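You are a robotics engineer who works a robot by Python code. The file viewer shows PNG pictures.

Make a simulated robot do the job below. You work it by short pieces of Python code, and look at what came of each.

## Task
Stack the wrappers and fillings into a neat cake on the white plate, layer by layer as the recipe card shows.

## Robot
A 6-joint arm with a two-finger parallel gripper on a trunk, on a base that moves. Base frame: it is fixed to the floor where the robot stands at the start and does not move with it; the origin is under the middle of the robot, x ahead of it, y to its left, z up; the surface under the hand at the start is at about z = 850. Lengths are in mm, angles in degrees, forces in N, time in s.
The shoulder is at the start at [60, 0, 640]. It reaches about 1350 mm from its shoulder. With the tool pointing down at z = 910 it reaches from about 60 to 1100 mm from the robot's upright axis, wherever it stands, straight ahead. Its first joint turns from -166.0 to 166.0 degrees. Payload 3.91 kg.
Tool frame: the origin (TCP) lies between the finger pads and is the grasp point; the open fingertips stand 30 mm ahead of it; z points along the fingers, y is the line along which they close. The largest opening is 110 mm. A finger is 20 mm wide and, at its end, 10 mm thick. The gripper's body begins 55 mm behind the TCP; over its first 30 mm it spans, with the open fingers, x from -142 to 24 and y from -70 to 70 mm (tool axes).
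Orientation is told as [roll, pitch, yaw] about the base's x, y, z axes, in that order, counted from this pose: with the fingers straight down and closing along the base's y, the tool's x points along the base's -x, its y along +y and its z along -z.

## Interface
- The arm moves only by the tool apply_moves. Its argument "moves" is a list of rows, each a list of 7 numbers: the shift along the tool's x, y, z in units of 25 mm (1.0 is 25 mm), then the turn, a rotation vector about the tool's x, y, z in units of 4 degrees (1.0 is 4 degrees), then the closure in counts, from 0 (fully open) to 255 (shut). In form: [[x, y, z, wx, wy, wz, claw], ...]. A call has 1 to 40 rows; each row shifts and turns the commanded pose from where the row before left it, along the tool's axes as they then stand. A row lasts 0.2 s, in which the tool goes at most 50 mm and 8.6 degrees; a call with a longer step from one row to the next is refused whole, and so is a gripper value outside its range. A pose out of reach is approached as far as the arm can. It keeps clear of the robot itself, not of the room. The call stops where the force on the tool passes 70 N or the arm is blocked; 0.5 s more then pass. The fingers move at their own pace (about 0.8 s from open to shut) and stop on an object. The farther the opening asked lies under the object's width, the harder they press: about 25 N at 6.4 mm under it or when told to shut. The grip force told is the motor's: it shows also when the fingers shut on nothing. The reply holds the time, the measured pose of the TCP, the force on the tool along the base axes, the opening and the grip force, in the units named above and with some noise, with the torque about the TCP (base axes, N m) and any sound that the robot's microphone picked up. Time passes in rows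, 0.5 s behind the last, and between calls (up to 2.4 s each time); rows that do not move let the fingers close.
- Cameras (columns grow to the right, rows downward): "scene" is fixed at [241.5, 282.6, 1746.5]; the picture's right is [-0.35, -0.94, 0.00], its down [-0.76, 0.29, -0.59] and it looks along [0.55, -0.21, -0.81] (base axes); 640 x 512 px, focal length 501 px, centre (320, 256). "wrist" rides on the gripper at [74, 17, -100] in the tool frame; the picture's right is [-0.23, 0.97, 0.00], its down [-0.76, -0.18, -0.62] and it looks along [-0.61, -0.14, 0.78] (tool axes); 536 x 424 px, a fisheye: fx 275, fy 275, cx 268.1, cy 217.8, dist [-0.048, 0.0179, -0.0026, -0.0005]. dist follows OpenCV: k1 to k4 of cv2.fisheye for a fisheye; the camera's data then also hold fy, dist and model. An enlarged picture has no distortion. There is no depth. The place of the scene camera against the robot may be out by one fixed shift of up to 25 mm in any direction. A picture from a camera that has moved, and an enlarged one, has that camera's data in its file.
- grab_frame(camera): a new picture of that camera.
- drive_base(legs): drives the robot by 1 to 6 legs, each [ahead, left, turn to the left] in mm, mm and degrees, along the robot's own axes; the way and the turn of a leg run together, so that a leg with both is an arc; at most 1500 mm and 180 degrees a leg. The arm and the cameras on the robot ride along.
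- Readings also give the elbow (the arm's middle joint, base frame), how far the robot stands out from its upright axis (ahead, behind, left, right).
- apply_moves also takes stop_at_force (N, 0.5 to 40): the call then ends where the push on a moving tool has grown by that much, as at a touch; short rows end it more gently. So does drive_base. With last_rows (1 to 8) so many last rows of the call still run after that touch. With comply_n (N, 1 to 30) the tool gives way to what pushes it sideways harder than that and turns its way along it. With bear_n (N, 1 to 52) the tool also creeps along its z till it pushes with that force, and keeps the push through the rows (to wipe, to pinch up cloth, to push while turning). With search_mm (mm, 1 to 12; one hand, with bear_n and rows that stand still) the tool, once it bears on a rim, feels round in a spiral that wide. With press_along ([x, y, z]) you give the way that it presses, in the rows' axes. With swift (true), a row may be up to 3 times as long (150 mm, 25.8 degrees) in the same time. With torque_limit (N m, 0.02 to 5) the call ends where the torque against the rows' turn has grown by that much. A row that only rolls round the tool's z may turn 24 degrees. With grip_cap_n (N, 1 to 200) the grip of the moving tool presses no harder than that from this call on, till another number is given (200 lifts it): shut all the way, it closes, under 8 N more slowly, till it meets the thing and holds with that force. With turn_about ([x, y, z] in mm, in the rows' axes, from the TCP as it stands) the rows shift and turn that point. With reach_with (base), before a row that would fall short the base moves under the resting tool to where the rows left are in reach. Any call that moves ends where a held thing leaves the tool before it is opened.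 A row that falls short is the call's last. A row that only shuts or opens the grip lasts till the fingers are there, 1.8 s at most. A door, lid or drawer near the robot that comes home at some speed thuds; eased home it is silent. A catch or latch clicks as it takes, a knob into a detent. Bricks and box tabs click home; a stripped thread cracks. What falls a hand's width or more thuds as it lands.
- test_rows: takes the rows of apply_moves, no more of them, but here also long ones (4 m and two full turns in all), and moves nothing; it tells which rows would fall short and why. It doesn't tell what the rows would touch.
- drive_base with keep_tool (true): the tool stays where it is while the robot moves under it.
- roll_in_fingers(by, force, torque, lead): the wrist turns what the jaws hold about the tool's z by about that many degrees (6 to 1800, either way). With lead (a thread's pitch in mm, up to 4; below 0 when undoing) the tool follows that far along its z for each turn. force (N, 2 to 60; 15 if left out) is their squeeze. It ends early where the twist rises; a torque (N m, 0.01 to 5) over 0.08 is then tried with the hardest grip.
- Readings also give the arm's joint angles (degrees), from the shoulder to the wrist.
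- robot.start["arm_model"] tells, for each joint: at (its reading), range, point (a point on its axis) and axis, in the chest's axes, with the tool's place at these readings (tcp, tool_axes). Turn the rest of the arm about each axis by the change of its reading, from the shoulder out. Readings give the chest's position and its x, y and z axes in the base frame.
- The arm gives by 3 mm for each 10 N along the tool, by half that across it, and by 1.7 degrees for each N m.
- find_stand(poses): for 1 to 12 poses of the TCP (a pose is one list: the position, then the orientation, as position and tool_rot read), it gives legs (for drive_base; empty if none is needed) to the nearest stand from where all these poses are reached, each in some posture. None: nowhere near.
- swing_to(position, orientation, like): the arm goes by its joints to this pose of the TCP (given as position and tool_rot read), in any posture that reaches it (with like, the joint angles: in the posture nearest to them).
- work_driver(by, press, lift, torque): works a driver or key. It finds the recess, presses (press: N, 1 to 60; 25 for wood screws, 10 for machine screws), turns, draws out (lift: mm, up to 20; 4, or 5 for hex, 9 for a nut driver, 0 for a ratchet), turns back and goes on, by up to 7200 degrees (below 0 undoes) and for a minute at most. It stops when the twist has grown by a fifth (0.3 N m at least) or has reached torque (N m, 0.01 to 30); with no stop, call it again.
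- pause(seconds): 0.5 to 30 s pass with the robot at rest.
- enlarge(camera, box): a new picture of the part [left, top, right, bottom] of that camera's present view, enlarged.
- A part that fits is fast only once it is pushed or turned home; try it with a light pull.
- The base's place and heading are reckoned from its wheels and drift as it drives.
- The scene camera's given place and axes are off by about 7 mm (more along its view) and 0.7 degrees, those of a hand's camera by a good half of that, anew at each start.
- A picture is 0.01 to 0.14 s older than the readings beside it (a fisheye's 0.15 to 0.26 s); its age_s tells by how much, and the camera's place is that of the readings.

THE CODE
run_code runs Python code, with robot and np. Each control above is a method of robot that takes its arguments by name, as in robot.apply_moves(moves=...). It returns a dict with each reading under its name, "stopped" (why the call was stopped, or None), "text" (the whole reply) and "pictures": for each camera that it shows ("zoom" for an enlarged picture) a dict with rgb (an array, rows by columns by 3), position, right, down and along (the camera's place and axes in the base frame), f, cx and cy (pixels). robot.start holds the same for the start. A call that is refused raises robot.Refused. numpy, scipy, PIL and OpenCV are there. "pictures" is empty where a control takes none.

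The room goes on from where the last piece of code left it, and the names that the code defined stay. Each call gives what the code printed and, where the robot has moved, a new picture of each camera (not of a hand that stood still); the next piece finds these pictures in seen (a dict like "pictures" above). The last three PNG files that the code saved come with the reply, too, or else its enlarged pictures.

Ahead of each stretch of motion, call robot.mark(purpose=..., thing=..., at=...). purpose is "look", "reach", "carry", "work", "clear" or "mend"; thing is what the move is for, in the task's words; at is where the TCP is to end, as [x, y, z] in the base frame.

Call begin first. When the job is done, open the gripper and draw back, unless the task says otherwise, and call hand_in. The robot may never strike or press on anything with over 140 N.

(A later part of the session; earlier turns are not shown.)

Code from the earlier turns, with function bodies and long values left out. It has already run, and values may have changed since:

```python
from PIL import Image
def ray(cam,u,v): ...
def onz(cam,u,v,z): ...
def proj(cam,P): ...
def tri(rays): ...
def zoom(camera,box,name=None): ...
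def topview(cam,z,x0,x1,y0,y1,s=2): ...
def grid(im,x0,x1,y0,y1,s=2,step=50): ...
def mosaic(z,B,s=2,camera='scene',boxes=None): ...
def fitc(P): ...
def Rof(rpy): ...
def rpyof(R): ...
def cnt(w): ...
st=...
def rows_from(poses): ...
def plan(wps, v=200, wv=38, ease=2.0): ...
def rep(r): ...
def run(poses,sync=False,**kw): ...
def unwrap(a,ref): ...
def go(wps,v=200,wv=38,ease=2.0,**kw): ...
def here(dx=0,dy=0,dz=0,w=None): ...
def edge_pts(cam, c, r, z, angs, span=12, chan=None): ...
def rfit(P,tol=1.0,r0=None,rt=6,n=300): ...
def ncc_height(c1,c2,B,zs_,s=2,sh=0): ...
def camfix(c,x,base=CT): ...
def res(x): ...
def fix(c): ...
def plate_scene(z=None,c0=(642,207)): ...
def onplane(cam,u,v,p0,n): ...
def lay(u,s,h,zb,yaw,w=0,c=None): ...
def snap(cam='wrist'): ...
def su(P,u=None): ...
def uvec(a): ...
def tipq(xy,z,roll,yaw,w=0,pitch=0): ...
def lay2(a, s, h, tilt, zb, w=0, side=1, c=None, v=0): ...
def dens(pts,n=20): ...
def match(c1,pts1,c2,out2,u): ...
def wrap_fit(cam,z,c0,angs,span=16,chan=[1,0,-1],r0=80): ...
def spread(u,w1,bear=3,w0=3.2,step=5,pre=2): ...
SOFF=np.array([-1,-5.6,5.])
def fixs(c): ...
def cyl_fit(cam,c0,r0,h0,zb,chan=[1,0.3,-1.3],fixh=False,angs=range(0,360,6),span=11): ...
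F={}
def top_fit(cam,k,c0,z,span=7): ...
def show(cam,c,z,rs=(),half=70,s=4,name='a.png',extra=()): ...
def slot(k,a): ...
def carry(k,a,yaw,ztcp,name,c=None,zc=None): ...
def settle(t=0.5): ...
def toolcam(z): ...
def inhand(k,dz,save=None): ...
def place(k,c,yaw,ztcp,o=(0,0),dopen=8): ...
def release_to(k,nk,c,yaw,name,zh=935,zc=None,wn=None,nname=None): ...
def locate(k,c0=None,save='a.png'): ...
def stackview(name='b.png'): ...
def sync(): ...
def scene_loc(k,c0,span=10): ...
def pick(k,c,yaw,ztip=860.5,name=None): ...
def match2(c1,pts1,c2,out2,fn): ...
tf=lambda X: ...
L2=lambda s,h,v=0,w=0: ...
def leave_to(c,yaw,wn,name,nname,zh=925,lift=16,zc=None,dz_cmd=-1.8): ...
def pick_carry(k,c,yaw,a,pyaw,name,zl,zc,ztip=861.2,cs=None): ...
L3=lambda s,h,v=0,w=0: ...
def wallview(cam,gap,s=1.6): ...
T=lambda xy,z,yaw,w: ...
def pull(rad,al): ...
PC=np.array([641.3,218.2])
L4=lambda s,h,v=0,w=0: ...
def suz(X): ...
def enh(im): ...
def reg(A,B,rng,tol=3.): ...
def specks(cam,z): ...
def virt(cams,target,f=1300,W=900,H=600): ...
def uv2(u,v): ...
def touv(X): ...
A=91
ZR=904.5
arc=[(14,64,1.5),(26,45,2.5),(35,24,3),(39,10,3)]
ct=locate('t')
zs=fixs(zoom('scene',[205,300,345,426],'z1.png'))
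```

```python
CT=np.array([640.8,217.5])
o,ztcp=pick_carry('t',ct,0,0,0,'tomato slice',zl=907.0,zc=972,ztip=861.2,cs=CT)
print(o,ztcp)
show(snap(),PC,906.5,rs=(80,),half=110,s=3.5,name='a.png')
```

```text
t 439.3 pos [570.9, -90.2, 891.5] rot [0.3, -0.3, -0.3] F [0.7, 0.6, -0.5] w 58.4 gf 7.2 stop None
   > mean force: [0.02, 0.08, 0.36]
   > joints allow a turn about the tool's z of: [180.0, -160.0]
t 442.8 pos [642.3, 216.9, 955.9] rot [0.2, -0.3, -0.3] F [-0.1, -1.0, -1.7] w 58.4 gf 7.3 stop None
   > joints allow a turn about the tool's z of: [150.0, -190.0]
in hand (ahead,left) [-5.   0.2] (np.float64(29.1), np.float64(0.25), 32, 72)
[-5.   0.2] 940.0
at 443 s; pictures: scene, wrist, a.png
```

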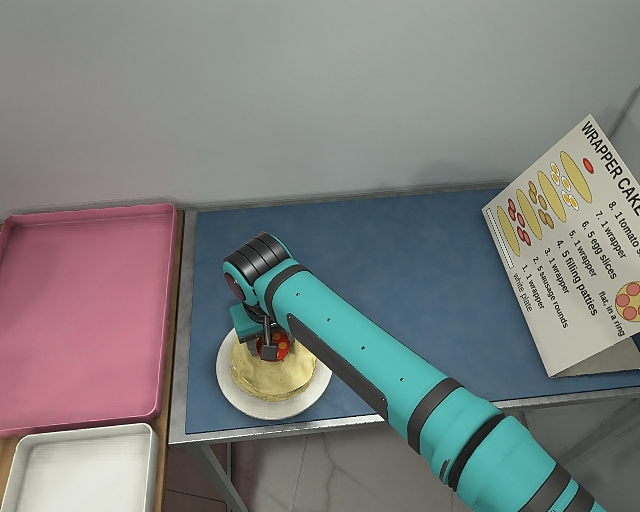

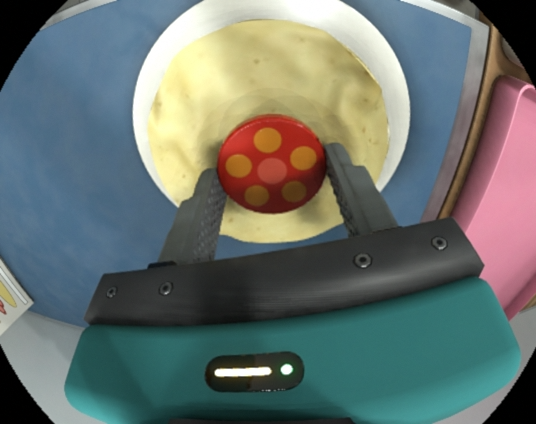

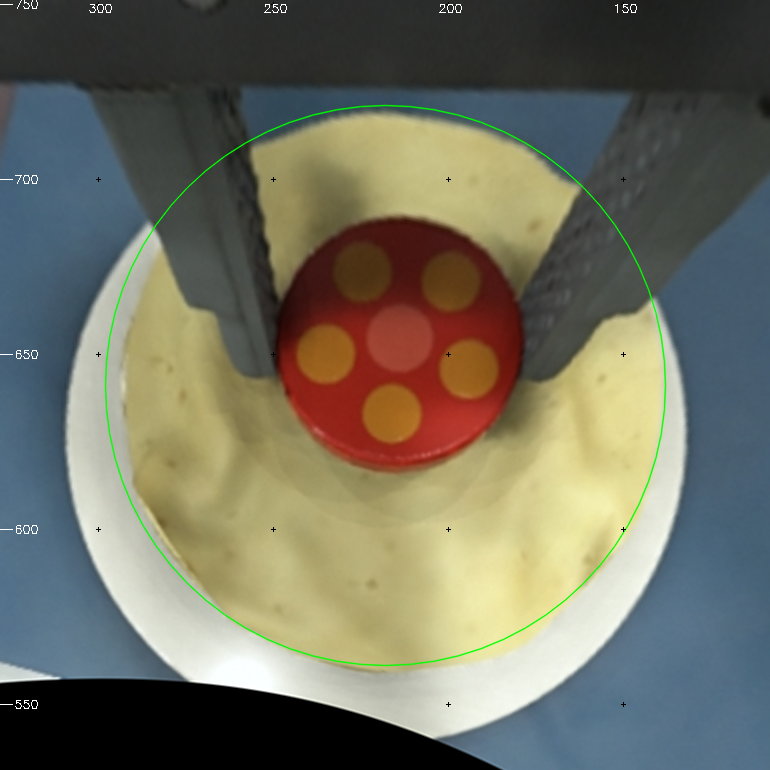

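```python
r=place('t',CT,0,940.0,o=(-1.0,0))
sync();p=st['p'].copy();wo=68
robot.mark(purpose='clear',thing='tomato slice',at=[660.,60.,1060.])
first=[here(w=wo)];w_=st['w'];st['w']=wo
P=plan([[*p[:2],p[2]+20,0,0,0,wo],[645,190,1005,0,0,0,80],[660,60,1060,0,0,0,100]],v=[80,160,200])
st['w']=w_
r=run(first+list(P));settle()
zs=fixs(zoom('scene',[205,300,345,426],'z1.png'))
show(zs,PC,907,rs=(80,),half=120,s=3.5,name='b.png')
Wc=snap();uv=proj(Wc,[*PC,890]);zw=fix(zoom('wrist',[uv[0]-85,max(0,uv[1]-85),min(535,uv[0]+85),uv[1]+85],'z2.png'))
print(top_fit(zs,'t',CT,914.5,span=8),plate_scene(869.5,np.array([640,223.])))
```

```text
t 444.3 pos [641.4, 217.9, 940.2] rot [0.2, -0.3, -0.3] F [-0.8, -0.5, 0.3] w 58.4 gf 7.2 stop None
   > joints allow a turn about the tool's z of: [150.0, -190.0]
t 452.7 pos [661.9, 60.0, 1058.8] rot [0.1, 0.3, -0.2] F [-0.1, -0.2, -0.1] w 99.5 gf 0.0 stop None
   > joints allow a turn about the tool's z of: [160.0, -170.0]
Traceback (most recent call last):
  File "code141", line 12, in <module>
    print(top_fit(zs,'t',CT,914.5,span=8),plate_scene(869.5,np.array([640,223.])))
                                          ~~~~~~~~~~~^^^^^^^^^^^^^^^^^^^^^^^^^^^^
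  File "code18", line 4, in plate_scene
    return rfit(edge_pts(z,c0,110,866,range(0,360,3),10,chan=[0,0,1]),r0=110,rt=2,tol=0.7)
                ~~~~~~~~^^^^^^^^^^^^^^^^^^^^^^^^^^^^^^^^^^^^^^^^^^^^^
  File "code9", line 8, in edge_pts
    img=cv2.GaussianBlur(cam['rgb'].astype(np.float32),(0,0),0.8);H,Wd=img.shape[:2];out=[]
                         ~~~^^^^^^^
TypeError: 'float' object is not subscriptable
at 453 s; pictures: scene, wrist, z1.png, b.png, z2.png
```

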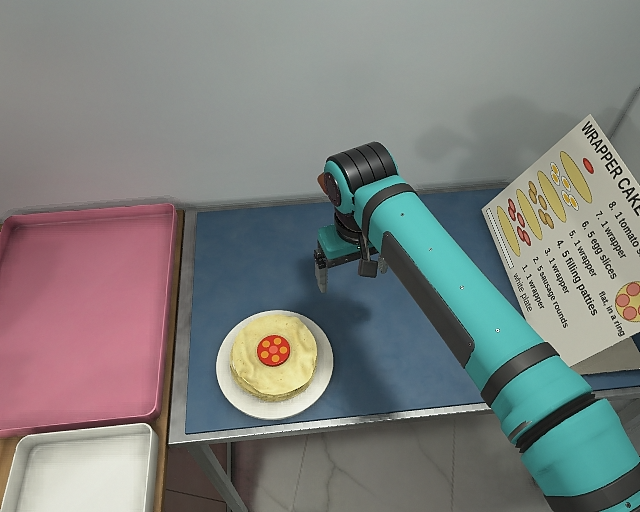

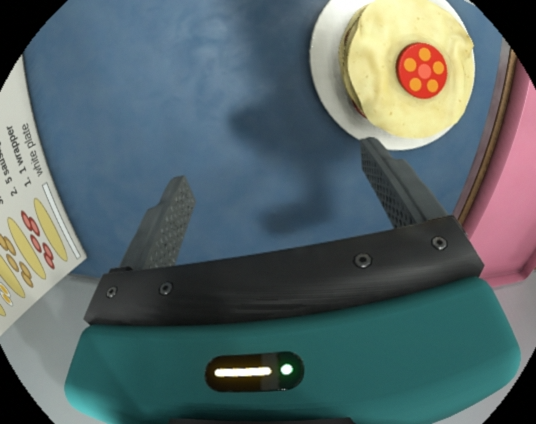

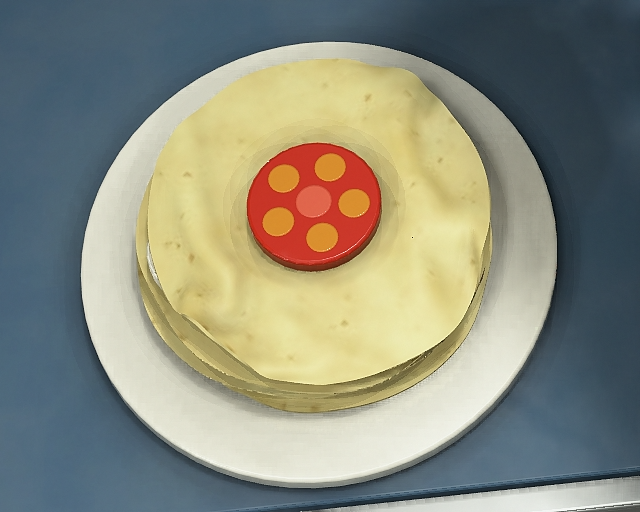

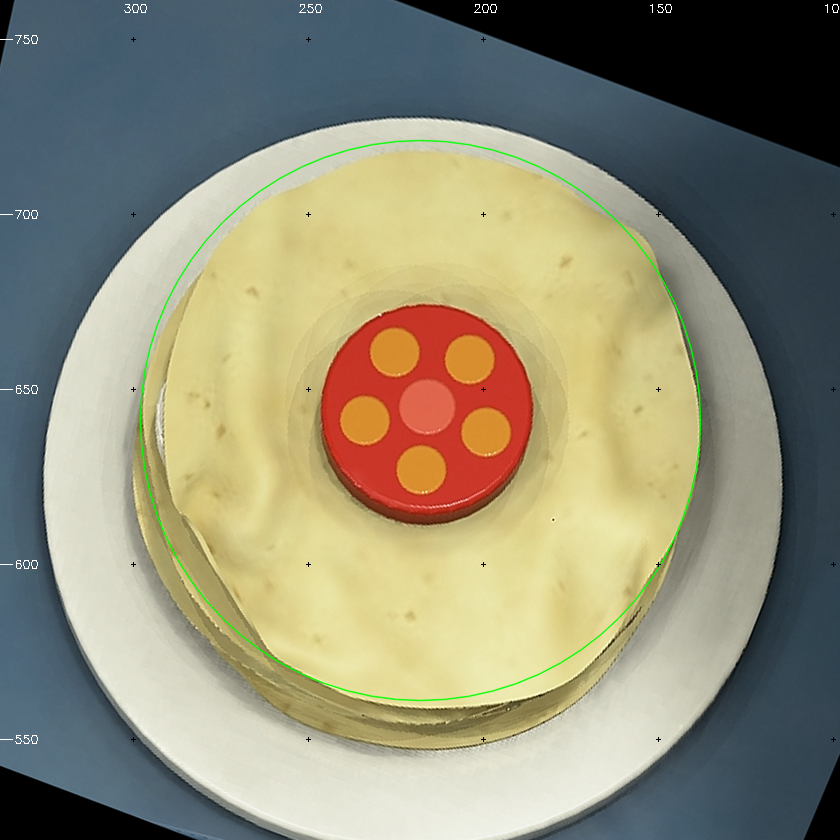

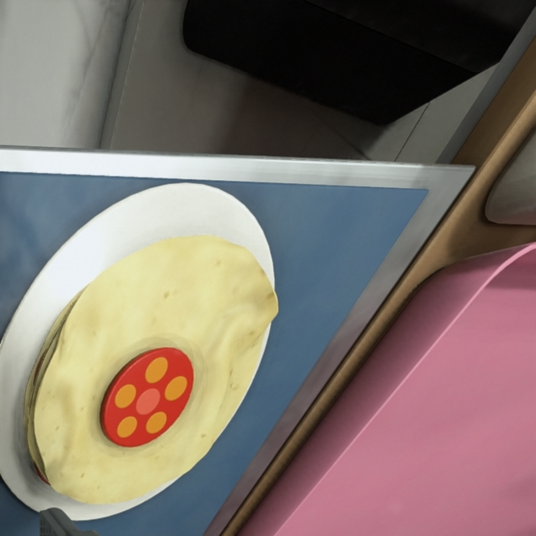

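```python
print('tomato',top_fit(zs,'t',CT,914.5,span=8))
print('plate (uncorrected scene)',plate_scene(zoom('scene',[205,300,345,426]),np.array([640,223.])),'+',SOFF[:2])
X,e=tri([ray(zs,184,315),ray(zw,278,310)]);print('wavy edge',X.round(1),np.round(e,1))
zoom('scene',[478,110,640,385],'z1.png')
S=snap('scene')
Image.fromarray(np.hstack([robot.start['pictures']['scene']['rgb'],S['rgb']])).save('z2.png')
```

```text
tomato (array([640.6, 216.9]), np.float64(29.5), np.float64(0.14), 66, 72)
plate (uncorrected scene) (array([640.2, 223.6]), np.float64(109.6), np.float64(0.32), 116, 120) + [-1.  -5.6]
wavy edge [609.3 285.6 919.1] [1.3 1.3]
at 453 s; pictures: z1.png, z2.png
```

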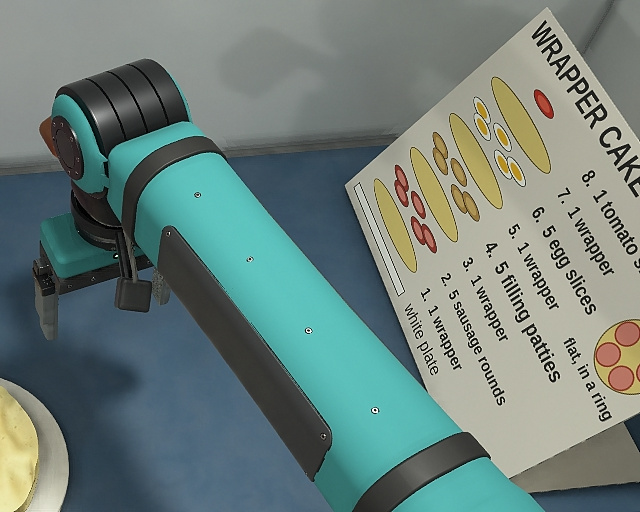

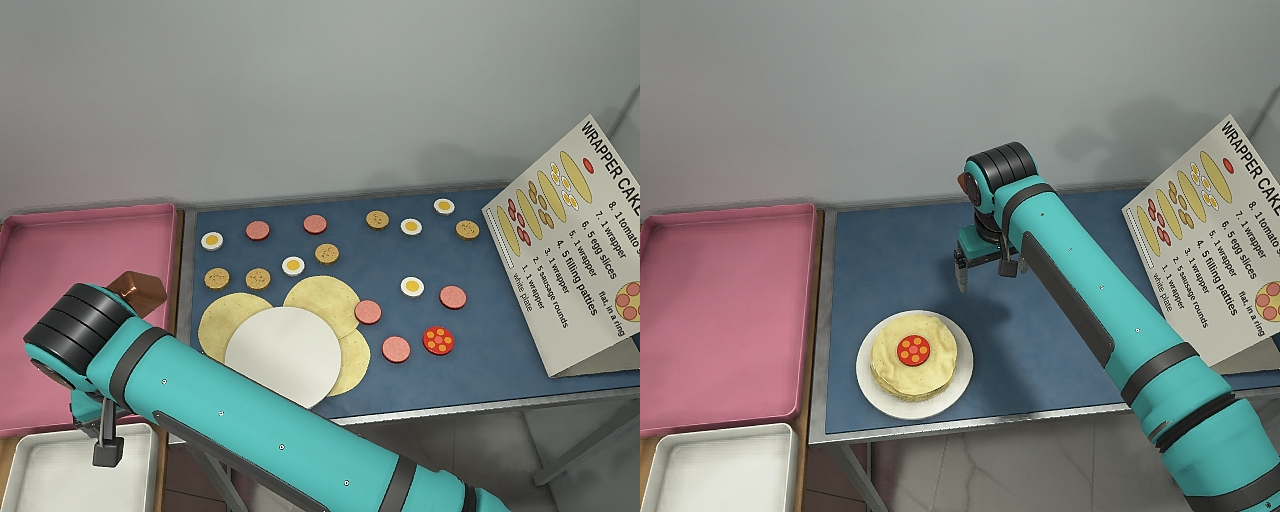

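Request:
hand_in()

```text
Handed in.
```

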